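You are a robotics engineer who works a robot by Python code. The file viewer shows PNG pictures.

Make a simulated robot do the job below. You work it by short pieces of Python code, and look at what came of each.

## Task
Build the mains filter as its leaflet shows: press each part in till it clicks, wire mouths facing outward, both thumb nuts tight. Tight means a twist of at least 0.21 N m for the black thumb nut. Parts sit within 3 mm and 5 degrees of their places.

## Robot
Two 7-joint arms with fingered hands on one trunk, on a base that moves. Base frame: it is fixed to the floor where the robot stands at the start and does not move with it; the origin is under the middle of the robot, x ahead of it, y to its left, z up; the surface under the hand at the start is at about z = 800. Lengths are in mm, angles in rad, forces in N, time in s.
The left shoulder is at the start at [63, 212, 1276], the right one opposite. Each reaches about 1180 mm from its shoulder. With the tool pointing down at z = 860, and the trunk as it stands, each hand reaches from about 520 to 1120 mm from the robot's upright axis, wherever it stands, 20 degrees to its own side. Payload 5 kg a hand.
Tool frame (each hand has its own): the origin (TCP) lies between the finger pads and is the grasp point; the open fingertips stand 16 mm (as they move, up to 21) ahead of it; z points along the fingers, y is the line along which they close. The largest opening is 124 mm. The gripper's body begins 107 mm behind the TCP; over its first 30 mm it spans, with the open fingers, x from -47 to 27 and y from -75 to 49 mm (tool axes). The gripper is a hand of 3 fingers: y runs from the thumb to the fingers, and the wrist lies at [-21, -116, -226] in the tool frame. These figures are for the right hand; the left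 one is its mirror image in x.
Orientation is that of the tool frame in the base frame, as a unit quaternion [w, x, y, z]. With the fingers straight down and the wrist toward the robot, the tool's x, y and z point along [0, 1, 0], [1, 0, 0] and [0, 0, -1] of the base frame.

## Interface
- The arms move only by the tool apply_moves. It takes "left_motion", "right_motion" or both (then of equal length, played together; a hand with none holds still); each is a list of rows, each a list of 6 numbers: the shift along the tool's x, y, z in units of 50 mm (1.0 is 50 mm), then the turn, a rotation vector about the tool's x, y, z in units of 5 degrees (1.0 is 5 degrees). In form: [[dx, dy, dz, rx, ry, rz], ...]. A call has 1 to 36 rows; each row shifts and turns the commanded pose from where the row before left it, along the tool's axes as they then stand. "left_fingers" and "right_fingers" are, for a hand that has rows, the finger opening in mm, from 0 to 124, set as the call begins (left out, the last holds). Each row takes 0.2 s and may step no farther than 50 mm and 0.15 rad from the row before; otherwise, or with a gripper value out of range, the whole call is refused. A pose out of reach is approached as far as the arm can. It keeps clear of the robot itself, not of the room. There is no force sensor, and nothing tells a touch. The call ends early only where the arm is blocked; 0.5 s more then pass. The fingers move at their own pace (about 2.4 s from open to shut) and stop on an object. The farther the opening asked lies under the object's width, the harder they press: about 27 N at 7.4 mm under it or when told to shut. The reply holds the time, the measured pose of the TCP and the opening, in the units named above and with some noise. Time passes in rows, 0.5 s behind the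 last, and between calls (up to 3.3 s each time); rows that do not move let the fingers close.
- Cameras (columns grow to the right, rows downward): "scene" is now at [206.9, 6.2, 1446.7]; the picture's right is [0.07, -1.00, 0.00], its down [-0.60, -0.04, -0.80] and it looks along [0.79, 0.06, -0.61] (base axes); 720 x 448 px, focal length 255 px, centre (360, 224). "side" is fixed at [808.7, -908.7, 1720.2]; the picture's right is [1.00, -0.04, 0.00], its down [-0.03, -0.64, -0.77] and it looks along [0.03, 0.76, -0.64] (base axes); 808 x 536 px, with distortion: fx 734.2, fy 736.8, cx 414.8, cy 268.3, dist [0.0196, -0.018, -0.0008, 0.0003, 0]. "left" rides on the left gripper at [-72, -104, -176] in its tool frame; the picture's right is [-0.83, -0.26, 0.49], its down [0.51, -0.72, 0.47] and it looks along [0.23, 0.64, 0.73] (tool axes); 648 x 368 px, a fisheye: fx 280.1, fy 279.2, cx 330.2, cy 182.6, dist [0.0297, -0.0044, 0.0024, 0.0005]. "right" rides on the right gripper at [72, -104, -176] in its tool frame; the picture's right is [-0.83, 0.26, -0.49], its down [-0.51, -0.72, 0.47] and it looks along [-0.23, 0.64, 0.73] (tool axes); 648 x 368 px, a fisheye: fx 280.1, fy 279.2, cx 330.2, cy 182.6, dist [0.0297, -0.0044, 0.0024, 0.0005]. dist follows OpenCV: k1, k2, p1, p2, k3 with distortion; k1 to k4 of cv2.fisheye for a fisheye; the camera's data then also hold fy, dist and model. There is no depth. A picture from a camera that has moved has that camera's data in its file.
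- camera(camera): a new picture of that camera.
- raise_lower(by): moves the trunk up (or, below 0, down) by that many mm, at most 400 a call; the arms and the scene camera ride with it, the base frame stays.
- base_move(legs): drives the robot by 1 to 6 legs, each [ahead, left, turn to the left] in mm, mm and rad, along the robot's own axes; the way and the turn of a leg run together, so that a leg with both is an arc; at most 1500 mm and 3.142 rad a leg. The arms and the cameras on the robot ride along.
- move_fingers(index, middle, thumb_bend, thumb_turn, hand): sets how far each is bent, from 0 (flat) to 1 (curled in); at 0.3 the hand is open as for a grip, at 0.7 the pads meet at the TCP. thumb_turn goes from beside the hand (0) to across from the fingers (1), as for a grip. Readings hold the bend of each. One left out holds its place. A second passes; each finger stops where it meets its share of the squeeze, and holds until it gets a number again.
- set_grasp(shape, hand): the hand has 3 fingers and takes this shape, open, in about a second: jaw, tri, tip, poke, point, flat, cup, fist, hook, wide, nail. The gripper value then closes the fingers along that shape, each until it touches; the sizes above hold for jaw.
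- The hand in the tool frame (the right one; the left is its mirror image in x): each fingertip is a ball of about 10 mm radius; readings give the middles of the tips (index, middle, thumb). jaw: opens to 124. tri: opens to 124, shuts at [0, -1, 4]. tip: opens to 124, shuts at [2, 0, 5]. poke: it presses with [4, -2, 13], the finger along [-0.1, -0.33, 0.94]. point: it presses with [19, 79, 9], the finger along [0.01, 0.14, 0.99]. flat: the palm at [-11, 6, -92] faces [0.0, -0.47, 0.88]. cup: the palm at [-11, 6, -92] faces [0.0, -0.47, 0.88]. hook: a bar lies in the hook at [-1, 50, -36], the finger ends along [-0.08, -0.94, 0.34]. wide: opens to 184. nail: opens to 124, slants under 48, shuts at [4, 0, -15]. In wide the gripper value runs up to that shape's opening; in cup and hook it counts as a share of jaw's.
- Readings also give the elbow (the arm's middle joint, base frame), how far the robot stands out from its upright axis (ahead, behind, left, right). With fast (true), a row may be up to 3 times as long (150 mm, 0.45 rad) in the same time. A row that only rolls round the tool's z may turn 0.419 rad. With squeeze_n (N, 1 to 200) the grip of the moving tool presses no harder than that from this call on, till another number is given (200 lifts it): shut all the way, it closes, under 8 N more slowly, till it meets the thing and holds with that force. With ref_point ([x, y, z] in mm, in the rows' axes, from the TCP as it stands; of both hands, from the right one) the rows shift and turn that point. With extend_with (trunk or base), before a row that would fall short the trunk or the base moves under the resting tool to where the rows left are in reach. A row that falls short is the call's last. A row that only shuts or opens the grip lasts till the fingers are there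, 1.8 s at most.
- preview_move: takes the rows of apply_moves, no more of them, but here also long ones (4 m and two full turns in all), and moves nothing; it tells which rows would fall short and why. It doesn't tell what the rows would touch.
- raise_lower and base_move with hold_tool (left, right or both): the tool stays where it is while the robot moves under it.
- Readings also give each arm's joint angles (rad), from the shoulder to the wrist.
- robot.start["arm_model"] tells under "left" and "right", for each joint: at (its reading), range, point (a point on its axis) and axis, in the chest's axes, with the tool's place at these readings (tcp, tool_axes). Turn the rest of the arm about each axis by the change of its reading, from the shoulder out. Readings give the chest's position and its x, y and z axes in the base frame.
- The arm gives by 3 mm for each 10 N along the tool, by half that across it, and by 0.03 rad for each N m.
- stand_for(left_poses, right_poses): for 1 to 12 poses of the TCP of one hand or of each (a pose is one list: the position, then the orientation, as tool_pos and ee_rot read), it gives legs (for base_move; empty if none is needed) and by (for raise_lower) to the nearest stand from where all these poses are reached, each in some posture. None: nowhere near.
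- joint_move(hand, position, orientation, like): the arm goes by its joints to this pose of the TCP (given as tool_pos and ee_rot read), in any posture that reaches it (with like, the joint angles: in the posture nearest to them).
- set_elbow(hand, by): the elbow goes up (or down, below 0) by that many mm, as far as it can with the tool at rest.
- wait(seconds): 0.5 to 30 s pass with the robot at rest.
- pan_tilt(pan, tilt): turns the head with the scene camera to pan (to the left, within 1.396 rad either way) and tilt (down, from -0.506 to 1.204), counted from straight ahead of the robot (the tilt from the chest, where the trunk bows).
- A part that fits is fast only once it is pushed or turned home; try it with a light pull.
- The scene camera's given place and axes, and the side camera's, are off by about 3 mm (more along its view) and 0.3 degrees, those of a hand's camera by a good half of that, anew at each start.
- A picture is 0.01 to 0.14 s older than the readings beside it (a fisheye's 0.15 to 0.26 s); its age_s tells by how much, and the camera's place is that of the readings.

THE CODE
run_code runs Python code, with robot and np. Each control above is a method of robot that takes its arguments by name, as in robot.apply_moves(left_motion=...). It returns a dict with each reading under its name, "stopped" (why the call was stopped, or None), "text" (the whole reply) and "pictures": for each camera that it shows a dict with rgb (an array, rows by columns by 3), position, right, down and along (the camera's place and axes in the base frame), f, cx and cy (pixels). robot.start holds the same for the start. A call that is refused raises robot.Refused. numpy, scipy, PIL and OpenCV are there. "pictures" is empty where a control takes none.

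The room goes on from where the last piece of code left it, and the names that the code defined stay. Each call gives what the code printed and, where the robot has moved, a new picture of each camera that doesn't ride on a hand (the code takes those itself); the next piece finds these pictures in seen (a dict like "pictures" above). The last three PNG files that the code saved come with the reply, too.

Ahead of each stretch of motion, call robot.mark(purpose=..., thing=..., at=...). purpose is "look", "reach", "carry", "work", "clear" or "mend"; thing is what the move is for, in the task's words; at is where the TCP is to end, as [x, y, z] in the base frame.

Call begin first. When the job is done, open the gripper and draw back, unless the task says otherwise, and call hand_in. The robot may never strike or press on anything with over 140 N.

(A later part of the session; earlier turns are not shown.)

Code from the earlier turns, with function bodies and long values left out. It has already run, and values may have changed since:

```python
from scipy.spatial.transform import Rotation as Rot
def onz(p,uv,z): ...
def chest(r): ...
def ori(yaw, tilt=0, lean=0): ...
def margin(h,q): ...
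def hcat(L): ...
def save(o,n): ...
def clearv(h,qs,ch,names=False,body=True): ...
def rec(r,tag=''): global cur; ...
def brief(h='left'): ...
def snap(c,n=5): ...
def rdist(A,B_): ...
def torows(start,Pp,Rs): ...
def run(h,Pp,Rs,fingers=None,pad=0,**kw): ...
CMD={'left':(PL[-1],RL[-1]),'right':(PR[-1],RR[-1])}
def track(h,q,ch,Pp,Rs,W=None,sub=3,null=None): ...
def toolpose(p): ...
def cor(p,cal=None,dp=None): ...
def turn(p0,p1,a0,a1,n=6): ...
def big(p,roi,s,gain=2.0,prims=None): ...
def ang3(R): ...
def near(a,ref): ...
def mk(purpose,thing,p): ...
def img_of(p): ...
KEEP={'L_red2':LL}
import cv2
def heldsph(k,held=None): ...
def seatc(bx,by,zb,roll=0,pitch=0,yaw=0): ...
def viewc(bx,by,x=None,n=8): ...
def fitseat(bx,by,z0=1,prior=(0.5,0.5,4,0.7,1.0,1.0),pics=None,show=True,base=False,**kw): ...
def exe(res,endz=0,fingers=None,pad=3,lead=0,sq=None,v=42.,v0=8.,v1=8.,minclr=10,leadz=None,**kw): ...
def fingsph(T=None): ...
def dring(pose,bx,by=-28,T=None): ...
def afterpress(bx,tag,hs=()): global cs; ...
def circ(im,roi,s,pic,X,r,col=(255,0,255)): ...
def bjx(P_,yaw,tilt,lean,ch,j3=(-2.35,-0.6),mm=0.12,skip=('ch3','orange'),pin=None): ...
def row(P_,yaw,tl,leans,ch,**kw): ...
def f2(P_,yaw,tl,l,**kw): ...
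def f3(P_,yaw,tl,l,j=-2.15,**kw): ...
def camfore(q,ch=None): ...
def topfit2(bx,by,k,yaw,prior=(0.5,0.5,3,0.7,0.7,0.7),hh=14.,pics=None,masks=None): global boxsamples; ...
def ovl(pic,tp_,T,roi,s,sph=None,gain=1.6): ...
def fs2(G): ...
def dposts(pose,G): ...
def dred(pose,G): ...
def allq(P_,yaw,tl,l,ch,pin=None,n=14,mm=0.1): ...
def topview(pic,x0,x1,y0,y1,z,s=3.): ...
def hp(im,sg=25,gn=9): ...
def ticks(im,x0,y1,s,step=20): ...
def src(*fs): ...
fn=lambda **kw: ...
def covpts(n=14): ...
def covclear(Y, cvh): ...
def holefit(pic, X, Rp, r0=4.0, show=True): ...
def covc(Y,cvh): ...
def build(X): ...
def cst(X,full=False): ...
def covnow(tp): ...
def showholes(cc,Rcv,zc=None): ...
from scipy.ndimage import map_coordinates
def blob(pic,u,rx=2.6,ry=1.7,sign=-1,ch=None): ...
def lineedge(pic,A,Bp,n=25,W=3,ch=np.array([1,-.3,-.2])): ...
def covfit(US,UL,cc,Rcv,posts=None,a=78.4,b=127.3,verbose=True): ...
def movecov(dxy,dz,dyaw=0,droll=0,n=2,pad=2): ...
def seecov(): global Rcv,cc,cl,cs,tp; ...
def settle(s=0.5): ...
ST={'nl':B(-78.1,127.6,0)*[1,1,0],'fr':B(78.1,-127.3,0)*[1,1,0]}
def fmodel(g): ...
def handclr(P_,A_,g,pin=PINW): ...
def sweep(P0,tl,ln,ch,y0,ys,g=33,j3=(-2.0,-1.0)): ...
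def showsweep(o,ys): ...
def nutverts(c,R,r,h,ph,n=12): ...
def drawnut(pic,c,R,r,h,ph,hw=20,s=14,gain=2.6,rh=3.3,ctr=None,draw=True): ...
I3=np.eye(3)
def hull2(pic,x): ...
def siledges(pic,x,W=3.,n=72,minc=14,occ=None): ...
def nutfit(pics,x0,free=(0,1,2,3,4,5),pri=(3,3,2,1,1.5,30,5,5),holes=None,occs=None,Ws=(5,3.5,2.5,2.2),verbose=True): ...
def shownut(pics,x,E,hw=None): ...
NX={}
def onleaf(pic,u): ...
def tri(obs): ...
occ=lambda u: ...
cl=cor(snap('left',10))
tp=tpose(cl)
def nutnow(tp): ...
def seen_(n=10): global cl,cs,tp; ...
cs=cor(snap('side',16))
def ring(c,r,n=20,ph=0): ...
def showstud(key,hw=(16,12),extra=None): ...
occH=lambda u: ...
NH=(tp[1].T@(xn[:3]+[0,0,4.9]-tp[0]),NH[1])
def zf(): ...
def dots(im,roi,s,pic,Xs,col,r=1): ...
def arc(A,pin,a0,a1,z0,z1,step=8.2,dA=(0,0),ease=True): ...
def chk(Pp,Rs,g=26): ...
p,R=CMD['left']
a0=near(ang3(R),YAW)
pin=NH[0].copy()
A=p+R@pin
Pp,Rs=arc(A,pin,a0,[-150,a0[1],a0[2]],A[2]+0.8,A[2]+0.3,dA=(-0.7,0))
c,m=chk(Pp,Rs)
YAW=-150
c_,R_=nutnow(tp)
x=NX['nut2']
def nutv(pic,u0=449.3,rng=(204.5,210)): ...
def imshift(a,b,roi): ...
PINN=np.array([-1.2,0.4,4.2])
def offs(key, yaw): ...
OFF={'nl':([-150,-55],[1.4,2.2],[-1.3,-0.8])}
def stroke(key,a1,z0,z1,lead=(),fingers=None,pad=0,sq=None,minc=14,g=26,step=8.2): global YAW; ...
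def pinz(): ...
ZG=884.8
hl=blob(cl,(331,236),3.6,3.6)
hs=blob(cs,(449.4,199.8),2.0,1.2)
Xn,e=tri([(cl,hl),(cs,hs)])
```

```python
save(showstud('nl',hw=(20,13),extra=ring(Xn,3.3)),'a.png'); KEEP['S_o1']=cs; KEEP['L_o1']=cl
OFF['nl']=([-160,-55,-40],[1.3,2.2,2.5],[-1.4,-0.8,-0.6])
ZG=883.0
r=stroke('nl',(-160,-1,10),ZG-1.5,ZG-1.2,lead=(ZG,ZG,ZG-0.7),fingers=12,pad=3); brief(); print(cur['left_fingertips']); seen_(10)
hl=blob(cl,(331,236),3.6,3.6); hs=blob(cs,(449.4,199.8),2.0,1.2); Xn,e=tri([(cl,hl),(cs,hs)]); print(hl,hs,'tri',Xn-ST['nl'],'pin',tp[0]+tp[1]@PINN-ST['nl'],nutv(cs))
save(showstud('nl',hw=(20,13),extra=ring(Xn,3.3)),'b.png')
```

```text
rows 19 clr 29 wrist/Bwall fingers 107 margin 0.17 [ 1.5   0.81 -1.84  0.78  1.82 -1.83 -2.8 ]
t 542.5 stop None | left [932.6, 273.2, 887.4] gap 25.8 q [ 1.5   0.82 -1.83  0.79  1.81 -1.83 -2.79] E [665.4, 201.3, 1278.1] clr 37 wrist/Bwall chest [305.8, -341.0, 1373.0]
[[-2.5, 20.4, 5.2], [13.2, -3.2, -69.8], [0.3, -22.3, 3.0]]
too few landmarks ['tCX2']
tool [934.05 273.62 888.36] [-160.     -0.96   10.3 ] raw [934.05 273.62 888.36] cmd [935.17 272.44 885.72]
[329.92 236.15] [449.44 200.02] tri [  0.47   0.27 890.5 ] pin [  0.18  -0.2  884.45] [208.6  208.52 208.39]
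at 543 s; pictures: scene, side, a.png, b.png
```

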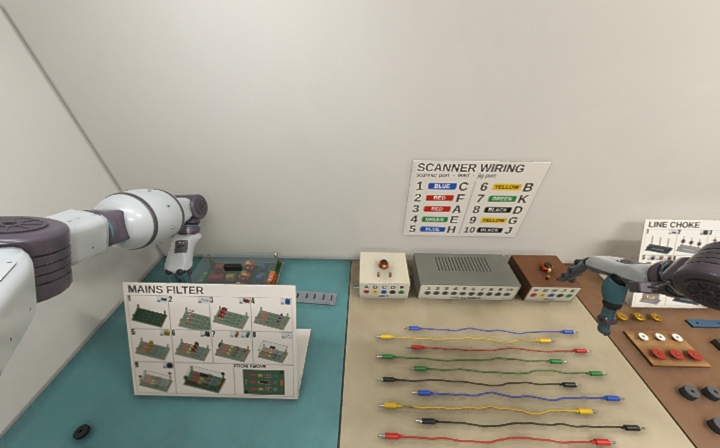

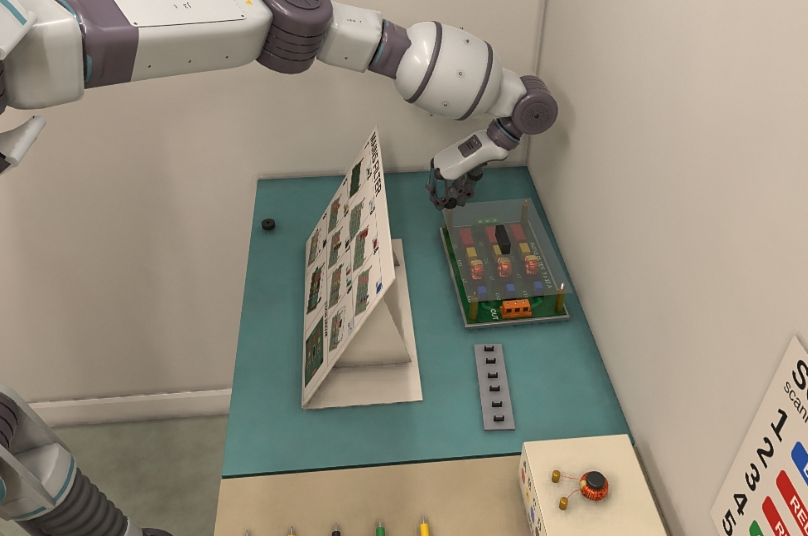

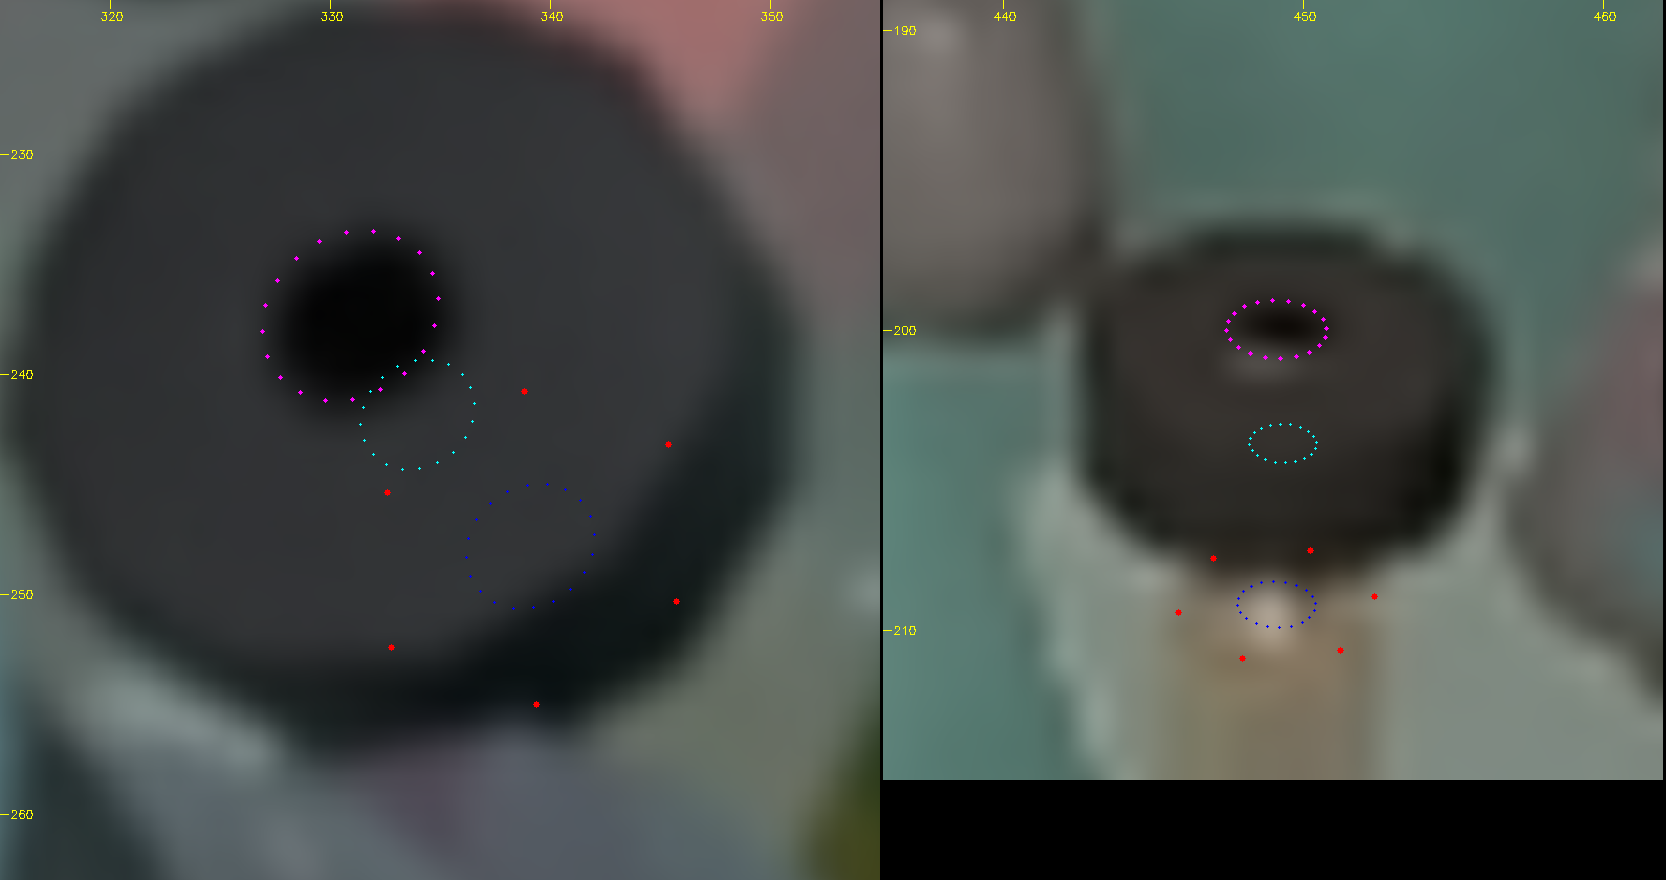

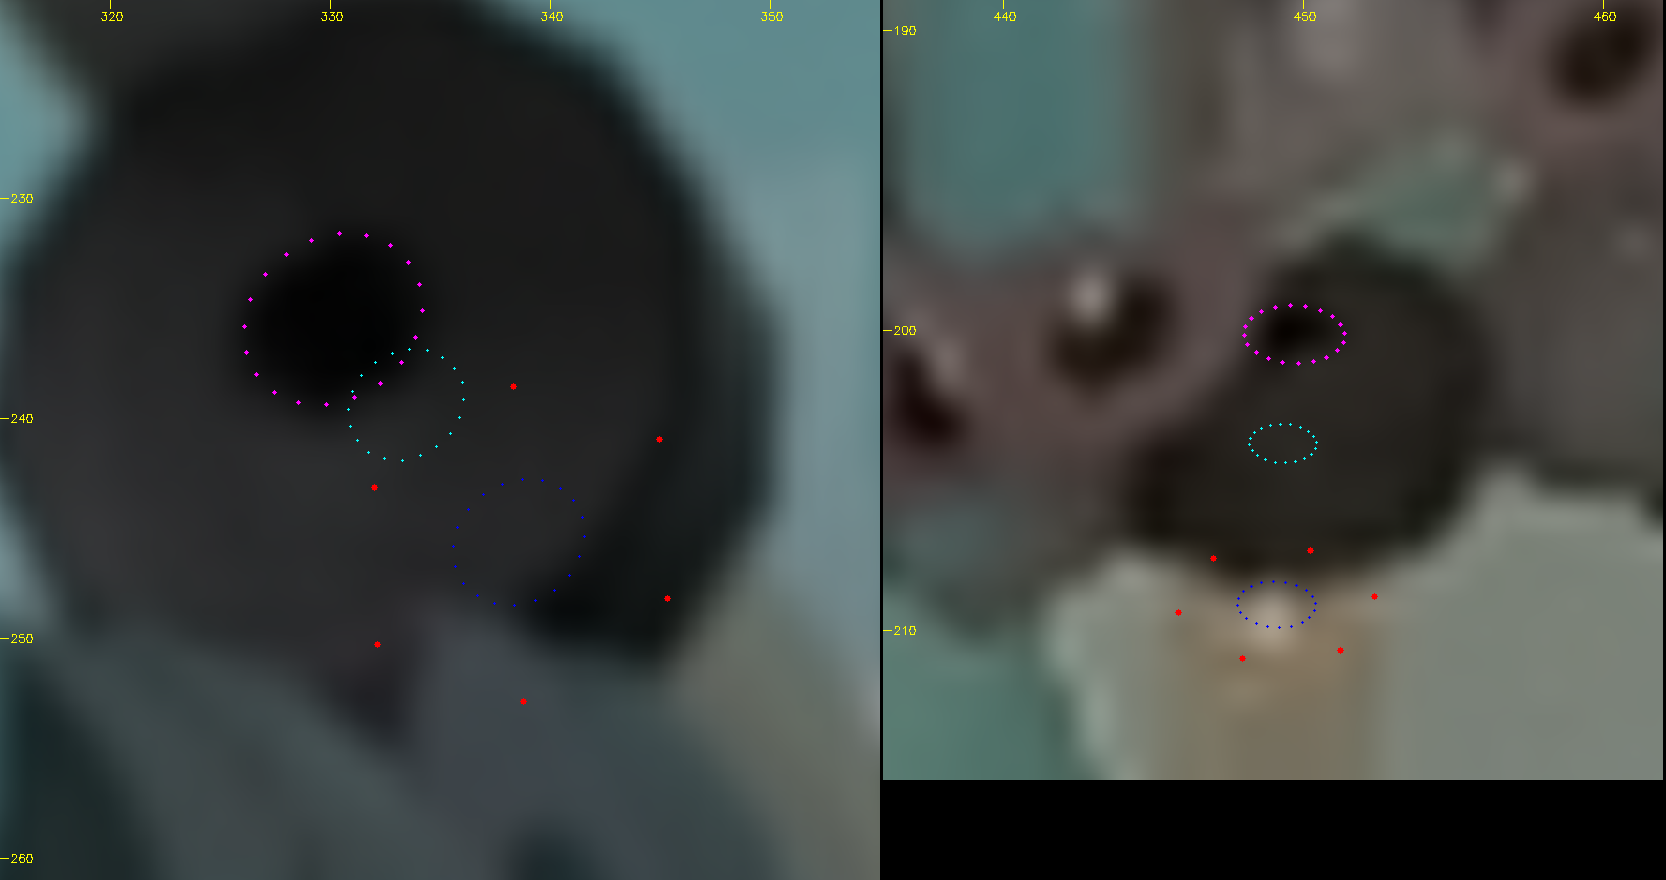

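```python
def nuth(pic,ref,roi=(443,195,457,209)): return imshift(ref,pic,roi)
ZG=883.2
r=stroke('nl',(-40,-1,10),ZG,ZG,lead=(ZG-0.5,ZG),fingers=36,pad=2,g=36); brief(); seen_(14)
hl=blob(cl,(331,236),3.6,3.6); hs=blob(cs,(449.4,199.8),2.0,1.2); print(hl,hs,'pin',tp[0]+tp[1]@PINN-ST['nl'],nutv(cs),'shift',nuth(cs,KEEP['S_o1']),'board',imshift(KEEP['S_o1'],cs,(440,222,580,335)))
KEEP['S_o2']=cs; KEEP['L_o2']=cl
save(hcat([big(KEEP[k_],(437,190,463,216),22,gain=2.0) for k_ in('S_o1','S_o2')]),'a.png')
save(hcat([big(KEEP[k_],(310,215,356,262),13,gain=2.4) for k_ in('L_o1','L_o2')]),'b.png')
```

```text
rows 18 clr 29 wrist/Bwall fingers 104 margin 0.16 [ 1.29  1.25 -1.57  1.14  2.39 -0.9  -1.19]
t 547.5 stop None | left [934.3, 277.1, 888.7] gap 36.9 q [ 1.32  1.26 -1.61  1.15  2.4  -0.9  -1.19] E [490.4, 314.8, 1295.3] clr 32 cam/leaflet chest [306.5, -340.6, 1372.4]
dp [ 0.84  0.24 -2.19  0.02  0.    0.02] n 2 rms 0.23 max 0.37
tool [935.16 277.98 889.38] [-40.21  -0.87   9.91] raw [934.31 277.66 891.57] cmd [936.14 276.64 887.12]
[331.45 236.73] [449.18 200.08] pin [  1.5    0.75 885.45] [208.65 208.57 208.45] shift [-0.02  0.12] board [0. 0.]
at 548 s; pictures: scene, side, a.png, b.png
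```

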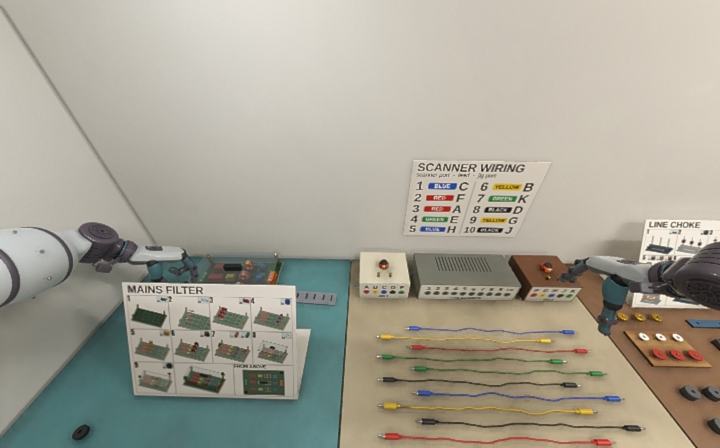

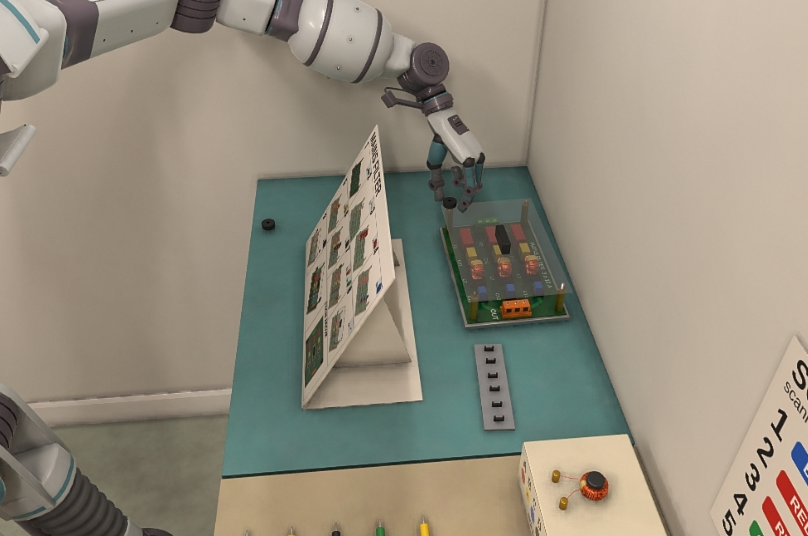

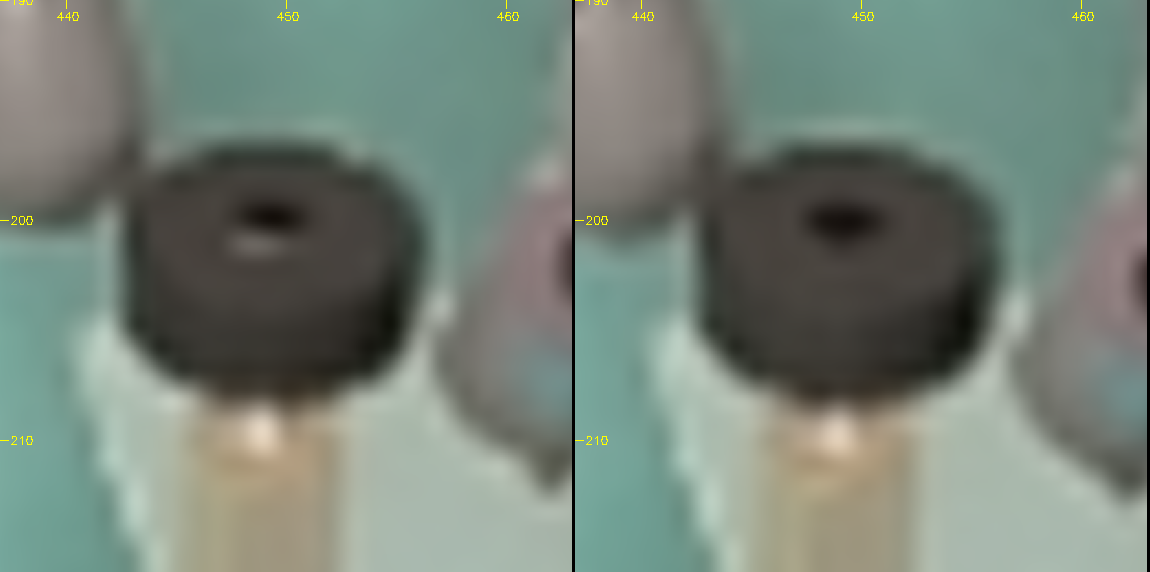

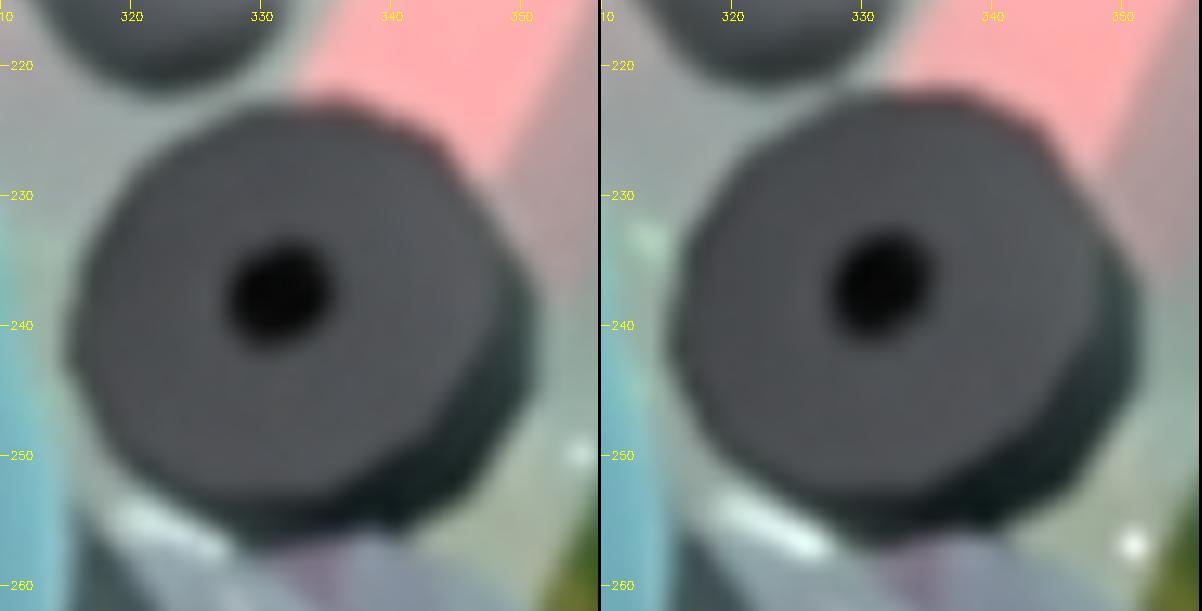

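```python
def nutphase(pic,key,ztop,occ,ph0=0):
    h_=blob(pic,(331,236.5),3.6,3.6); X=onz(pic,h_[None],ztop)[0]
    x,E=nutfit([pic],np.r_[X[:2],ztop-4.9,13.65,9.8,ph0,0,0],free=(0,1,5),holes=[h_],occs=[occ],pri=(1,1,1,1,1,60,1,1),Ws=(3,2.5),verbose=False); return x,E
occO=lambda u:u[1]>253.5 or (u[1]<224.5 and u[0]<333) or u[0]<312.5
for k_ in('L_o1','L_o2'): print(nutphase(KEEP[k_],'nl',890.5,occO)[0])
LOG=[]; SREF=[KEEP['S_o1'],KEEP['S_o2']]; LREF=[KEEP['L_o1'],KEEP['L_o2']]
def cycle(key,aS,aE,ZG,sq=12,roi=(443,195,457,210)):
    global cl,cs
    mk('work','thumb nut',ST[key]+[0,0,ZG+6])
    stroke(key,aE,ZG-0.3,ZG-0.6,lead=(ZG,ZG-0.1,ZG-0.2),fingers=10,pad=0,sq=sq); T=np.array(cur['left_fingertips']); e1=(cur['left_finger_gap'],T[0],T[2]); Le=cor(snap('left',3)); 
    print('  end gap %.1f'%e1[0],T[0],T[2],'stop',cur['stopped']); assert not cur['stopped']
    stroke(key,aS,ZG,ZG,lead=(ZG-0.3,ZG),fingers=36,pad=0,g=36); assert not cur['stopped']
    cl=cor(snap('left',6)); cs=cor(snap('side',14)); sh=imshift(SREF[-1],cs,roi); bd=imshift(SREF[0],cs,(440,222,580,335)); SREF.append(cs); LREF.append(cl)
    x,E=nutphase(cl,key,889.5,occO); yaw=ang3(toolpose(cl)[1])[0]; LOG.append(dict(end=e1,Le=Le,sh=sh,ph=x[5]))
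    print('  t',cur['clock'],'sank %.2f mm'%(sh[1]/0.385),'total %.2f'%(imshift(SREF[0],cs,roi)[1]/0.385),'phase %.1f'%(x[5]%30),'yaw %.1f'%yaw,'board',bd,'clr %.0f'%clearv('left',np.array(cur['left_joint angles'])[None],chest(cur))[0])
    return sh[1]/0.385,x[5]
for i in range(3):
    s_,ph=cycle('nl',(-40,-1,10),(-160,-1,10),882.9)
    if s_<0.18: break
save(hcat([big(p,(437,190,463,216),14,gain=2.0) for p in SREF[-4:]]),'a.png')
save(hcat([big(p,(310,215,356,262),8,gain=2.4) for p in LREF[-4:]]),'b.png')
```

```text
[932.02 275.22 885.6   13.65   9.8   13.84   0.     0.  ]
[932.7  276.68 885.6   13.65   9.8   14.23   0.     0.  ]
rows 19 clr 29 wrist/Bwall fingers 107 margin 0.17 [ 1.5   0.82 -1.85  0.78  1.83 -1.83 -2.8 ]
  end gap 23.7 [-2.  20.9  5.3] [ -0.3 -20.5   3.7] stop None
rows 18 clr 29 wrist/Bwall fingers 104 margin 0.17 [ 1.3   1.25 -1.59  1.14  2.4  -0.9  -1.19]
  t 557.4 sank 0.34 mm total 0.62 phase 14.7 yaw -40.2 board [-0. -0.] clr 32
rows 19 clr 29 wrist/Bwall fingers 107 margin 0.16 [ 1.49  0.82 -1.81  0.79  1.8  -1.83 -2.79]
  end gap 22.5 [-1.7 20.2  4.7] [  0.9 -21.5   3.9] stop None
rows 18 clr 29 wrist/Bwall fingers 104 margin 0.17 [ 1.29  1.25 -1.57  1.15  2.39 -0.9  -1.19]
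  t 567.1 sank 0.41 mm total 0.98 phase 14.6 yaw -40.2 board [-0.   -0.01] clr 34
rows 19 clr 29 wrist/Bwall fingers 107 margin 0.17 [ 1.49  0.82 -1.83  0.79  1.82 -1.83 -2.8 ]
  end gap 26.8 [-2.3 22.4  5. ] [  1.6 -20.7   3.7] stop None
rows 18 clr 29 wrist/Bwall fingers 104 margin 0.16 [ 1.27  1.25 -1.55  1.15  2.38 -0.91 -1.18]
  t 577.0 sank 0.49 mm total 1.39 phase 14.4 yaw -39.9 board [-0.01 -0.01] clr 31
at 577 s; pictures: scene, side, a.png, b.png
```

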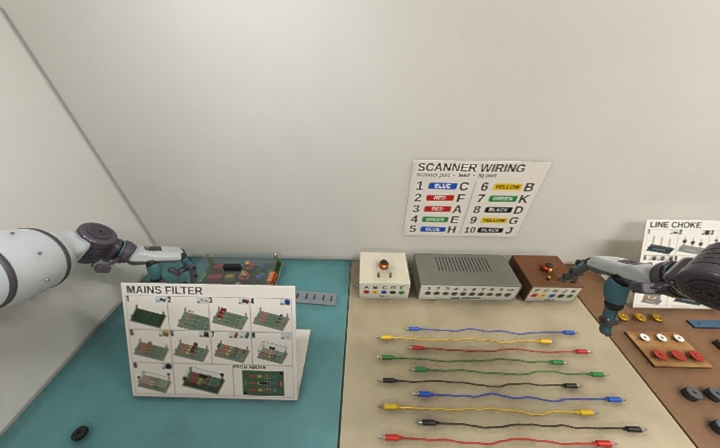

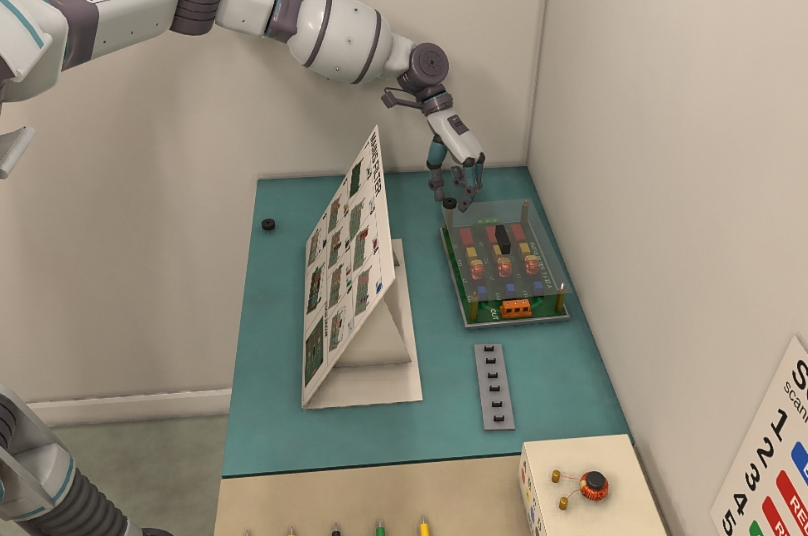

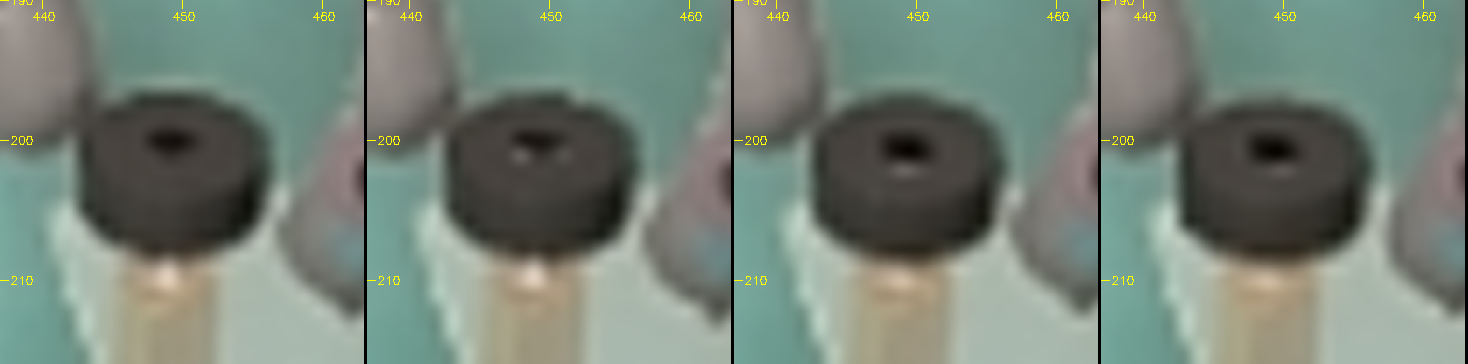

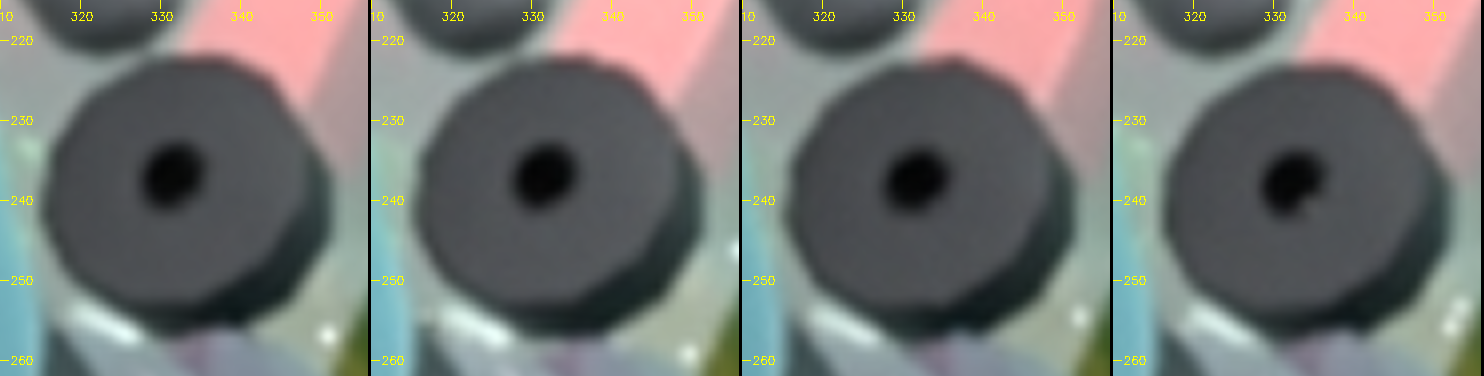

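```python
occE=lambda u:u[1]>249 or (u[0]<337 and u[1]<228.5) or u[0]<313.5
def endinfo(Le,key,zt=889):
    t,R=toolpose(Le); lag=Rot.from_matrix(R@CMD['left'][1].T).as_rotvec(degrees=True); x,E=nutphase(Le,key,zt,occE); return lag,x[5]%30
for l in LOG: print(ang3(toolpose(l['Le'])[1]),nutphase(l['Le'],'nl',889.5,occE)[0][5]%30)
def turn(key,aE,ZG,sq):
    global cl
    mk('work','thumb nut',ST[key]+[0,0,ZG+6])
    stroke(key,aE,ZG-0.3,ZG-0.6,lead=(ZG,ZG-0.1,ZG-0.2),fingers=8,pad=1,sq=sq); T=np.array(cur['left_fingertips']); cl=cor(snap('left',8)); lag,ph=endinfo(cl,key); assert not cur['stopped']
    LOG.append(dict(Le=cl,lag=lag,ph=ph)); print('  end gap %.1f'%cur['left_finger_gap'],T[0],T[2],'lag',lag,'phase %.1f'%ph); return lag[2],ph
def back(key,aS,ZG,roi=(443,195,457,210)):
    global cl,cs
    stroke(key,aS,ZG,ZG,lead=(ZG-0.3,ZG),fingers=36,pad=0,g=36); assert not cur['stopped']
    cl=cor(snap('left',6)); cs=cor(snap('side',14)); sh=imshift(SREF[-1],cs,roi); bd=imshift(SREF[0],cs,(440,222,580,335)); SREF.append(cs); LREF.append(cl)
    x,E=nutphase(cl,key,889.5,occO)
    print('  t',cur['clock'],'sank %.2f mm'%(sh[1]/0.385),'total %.2f'%(imshift(SREF[0],cs,roi)[1]/0.385),'phase %.1f'%(x[5]%30),'board',bd); return sh[1]/0.385,x[5]%30
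lag,ph=turn('nl',(-160,-1,10),882.6,16)
```

```text
Traceback (most recent call last):
  File "code448", line 4, in <module>
    for l in LOG: print(ang3(toolpose(l['Le'])[1]),nutphase(l['Le'],'nl',889.5,occE)[0][5]%30)
                                      ~^^^^^^
KeyError: 'Le'
at 577 s; pictures: none, as the robot has not moved
```

```python
NLOG=[l for l in LOG if isinstance(l,dict) and 'Le' in l]
for l in NLOG: print(ang3(toolpose(l['Le'])[1]),nutphase(l['Le'],'nl',889.5,occE)[0][5]%30)
def turn(key,aE,ZG,sq):
    global cl
    mk('work','thumb nut',ST[key]+[0,0,ZG+6])
    stroke(key,aE,ZG-0.3,ZG-0.6,lead=(ZG,ZG-0.1,ZG-0.2),fingers=8,pad=1,sq=sq); T=np.array(cur['left_fingertips']); cl=cor(snap('left',8)); lag,ph=endinfo(cl,key); assert not cur['stopped']
    NLOG.append(dict(Le=cl,lag=lag,ph=ph)); print('  end gap %.1f'%cur['left_finger_gap'],T[0],T[2],'lag',lag,'phase %.1f'%ph); return lag[2],ph
def back(key,aS,ZG,roi=(443,195,457,210)):
    global cl,cs
    stroke(key,aS,ZG,ZG,lead=(ZG-0.3,ZG),fingers=36,pad=0,g=36); assert not cur['stopped']
    cl=cor(snap('left',6)); cs=cor(snap('side',14)); sh=imshift(SREF[-1],cs,roi); bd=imshift(SREF[0],cs,(440,222,580,335)); SREF.append(cs); LREF.append(cl)
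    x,E=nutphase(cl,key,889.5,occO)
    print('  t',cur['clock'],'sank %.2f mm'%(sh[1]/0.385),'total %.2f'%(imshift(SREF[0],cs,roi)[1]/0.385),'phase %.1f'%(x[5]%30),'board',bd); return sh[1]/0.385,x[5]%30
lag,ph=turn('nl',(-160,-1,10),882.6,16)
save(hcat([big(l['Le'],(305,205,362,268),7,gain=2.6) for l in NLOG[-4:]]),'b.png')
```

```text
[-160.48   -0.89   10.11] 12.289433934853582
[-160.25   -0.93    9.78] 14.19989108142302
[-160.38   -0.92   10.14] 14.869017321501167
rows 19 clr 29 wrist/Bwall fingers 107 margin 0.16 [ 1.5   0.82 -1.81  0.79  1.8  -1.84 -2.79]
  end gap 24.4 [-1.8 21.3  5. ] [  1.1 -19.    3.4] lag [ 0.08  0.09 -0.18] phase 10.0
at 582 s; pictures: scene, side, b.png
```

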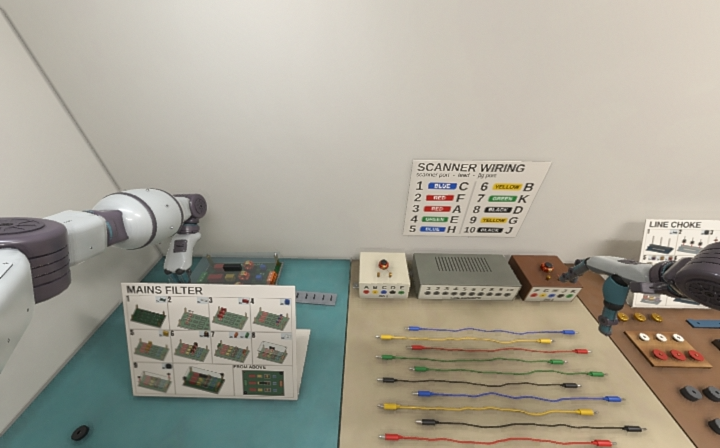

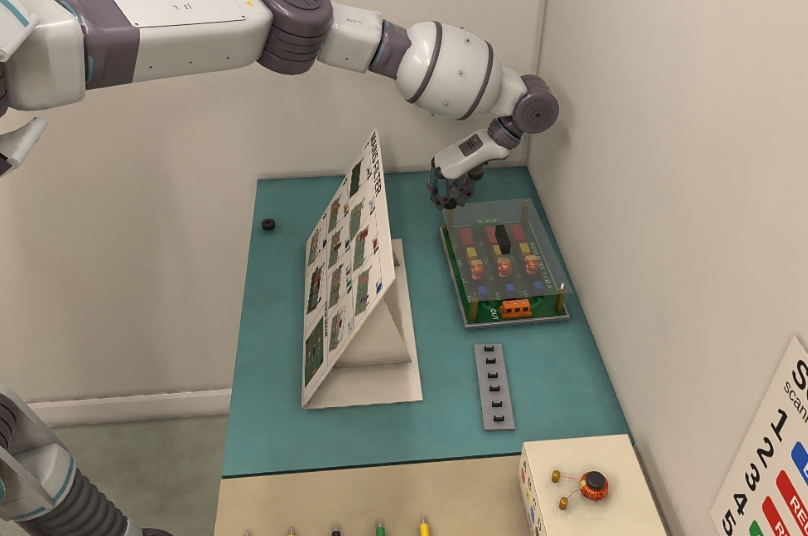

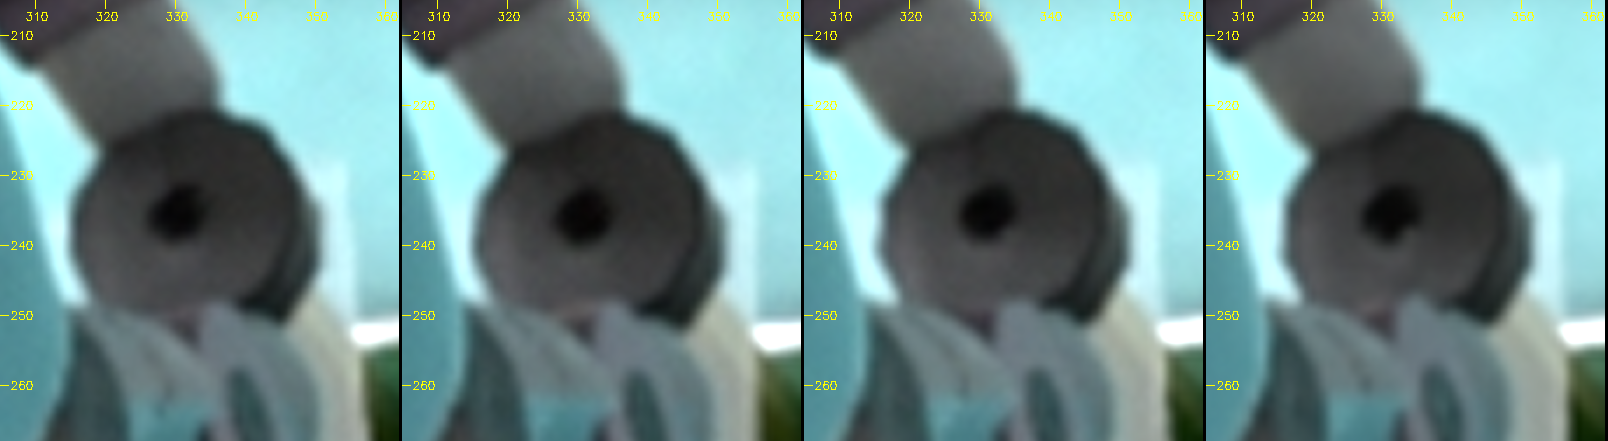

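```python
for i in range(3):
    s_,pho=back('nl',(-40,-1,10),882.6)
    if s_<0.18: print('no sinking'); break
    lag,ph=turn('nl',(-160,-1,10),882.4,16)
    if lag>0.15 or abs((ph-pho+15)%30-15)>7: print('resists'); break
save(hcat([big(l['Le'],(305,205,362,268),7,gain=2.6) for l in NLOG[-4:]]),'b.png')
save(hcat([big(p,(437,190,463,216),14,gain=2.0) for p in SREF[-4:]]),'a.png')
```

```text
rows 18 clr 29 wrist/Bwall fingers 104 margin 0.16 [ 1.28  1.25 -1.55  1.14  2.38 -0.91 -1.18]
  t 586.6 sank 0.25 mm total 1.64 phase 21.5 board [-0.01 -0.01]
rows 19 clr 29 wrist/Bwall fingers 107 margin 0.16 [ 1.49  0.81 -1.81  0.77  1.8  -1.84 -2.8 ]
  end gap 21.4 [-2.7 21.6  4.8] [  1.3 -20.5   2.8] lag [-0.42 -0.21 -0.46] phase 14.6
rows 18 clr 29 wrist/Bwall fingers 104 margin 0.16 [ 1.27  1.25 -1.55  1.13  2.38 -0.91 -1.19]
  t 596.5 sank 0.33 mm total 2.03 phase 16.0 board [-0.01 -0.01]
rows 19 clr 29 wrist/Bwall fingers 107 margin 0.16 [ 1.5   0.82 -1.82  0.78  1.81 -1.83 -2.8 ]
  end gap 22.7 [-2.3 20.5  4.6] [  1.  -19.8   3.6] lag [-0.27  0.22 -0.22] phase 13.1
rows 18 clr 29 wrist/Bwall fingers 104 margin 0.16 [ 1.27  1.25 -1.54  1.14  2.37 -0.91 -1.18]
  t 606.3 sank 0.43 mm total 2.54 phase 18.1 board [-0.02 -0.01]
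rows 19 clr 29 wrist/Bwall fingers 107 margin 0.16 [ 1.48  0.81 -1.8   0.77  1.79 -1.84 -2.8 ]
  end gap 23.8 [-2.2 22.2  5. ] [  1.6 -19.3   3.2] lag [-0.27 -0.03 -0.38] phase 12.8
at 611 s; pictures: scene, side, b.png, a.png
```

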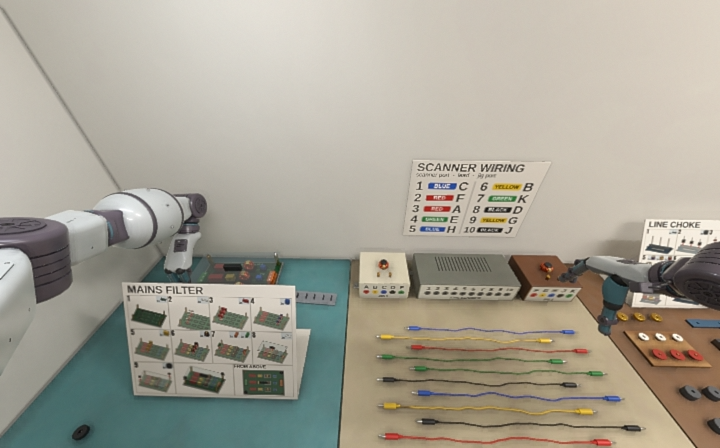

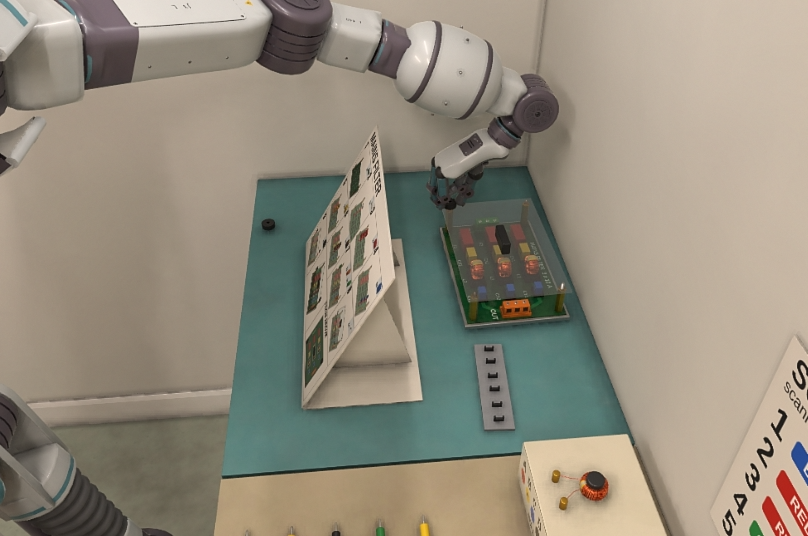

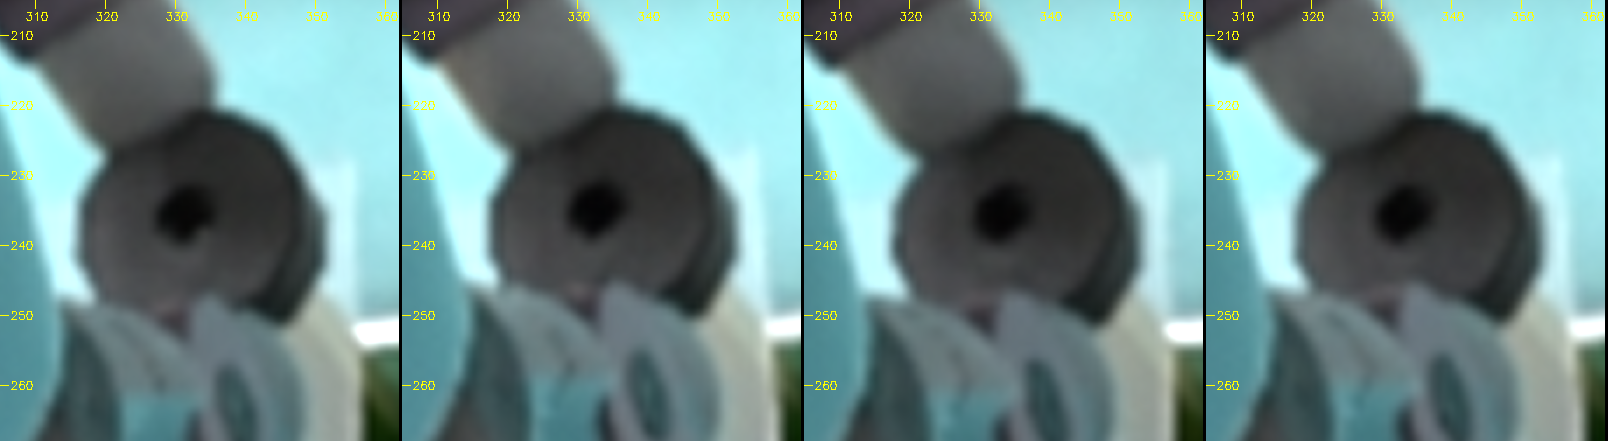

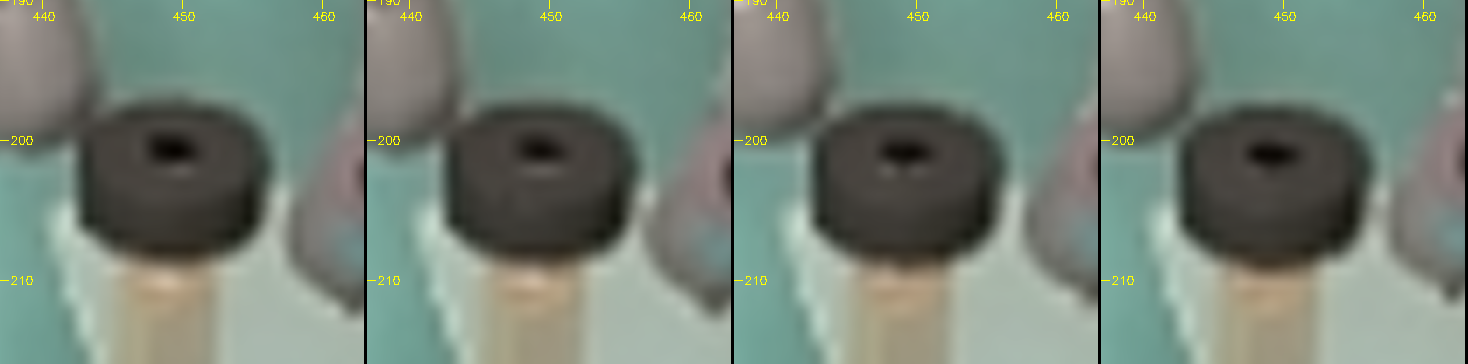

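```python
for i in range(3):
    s_,pho=back('nl',(-40,-1,10),882.3)
    if s_<0.15: print('no sinking'); break
    lag,ph=turn('nl',(-160,-1,10),882.1,16)
    if lag>0.05 or abs((ph-pho+15)%30-15)>8: print('resists'); break
save(hcat([big(l['Le'],(305,205,362,268),7,gain=2.6) for l in NLOG[-4:]]),'b.png')
save(hcat([big(p,(437,190,463,216),14,gain=2.0) for p in SREF[-4:]]),'a.png')
```

```text
rows 18 clr 29 wrist/Bwall fingers 104 margin 0.16 [ 1.27  1.25 -1.55  1.14  2.38 -0.91 -1.18]
  t 616.2 sank 0.29 mm total 2.82 phase 17.2 board [-0.02 -0.02]
rows 19 clr 29 wrist/Bwall fingers 107 margin 0.15 [ 1.47  0.82 -1.78  0.78  1.78 -1.84 -2.79]
  end gap 21.4 [-2.6 20.8  5. ] [  0.5 -18.2   2.2] lag [-0.16  0.26 -0.46] phase 12.0
rows 18 clr 29 wrist/Bwall fingers 104 margin 0.16 [ 1.26  1.25 -1.53  1.13  2.38 -0.91 -1.18]
  t 626.0 sank 0.45 mm total 3.25 phase 17.4 board [-0.02 -0.03]
rows 19 clr 29 wrist/Bwall fingers 107 margin 0.15 [ 1.47  0.82 -1.77  0.78  1.77 -1.85 -2.79]
  end gap 22.9 [-2.  22.3  4.4] [  0.6 -20.8   3.2] lag [-0.22 -0.07 -0.2 ] phase 14.7
rows 18 clr 29 wrist/Bwall fingers 104 margin 0.15 [ 1.25  1.25 -1.52  1.14  2.37 -0.91 -1.18]
  t 635.9 sank 0.41 mm total 3.57 phase 17.8 board [-0.03 -0.03]
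rows 19 clr 29 wrist/Bwall fingers 107 margin 0.15 [ 1.48  0.83 -1.78  0.79  1.78 -1.84 -2.79]
  end gap 20.5 [-1.4 20.5  5.8] [  0.  -19.8   3.2] lag [-0.3   0.3  -0.32] phase 14.3
at 641 s; pictures: scene, side, b.png, a.png
```

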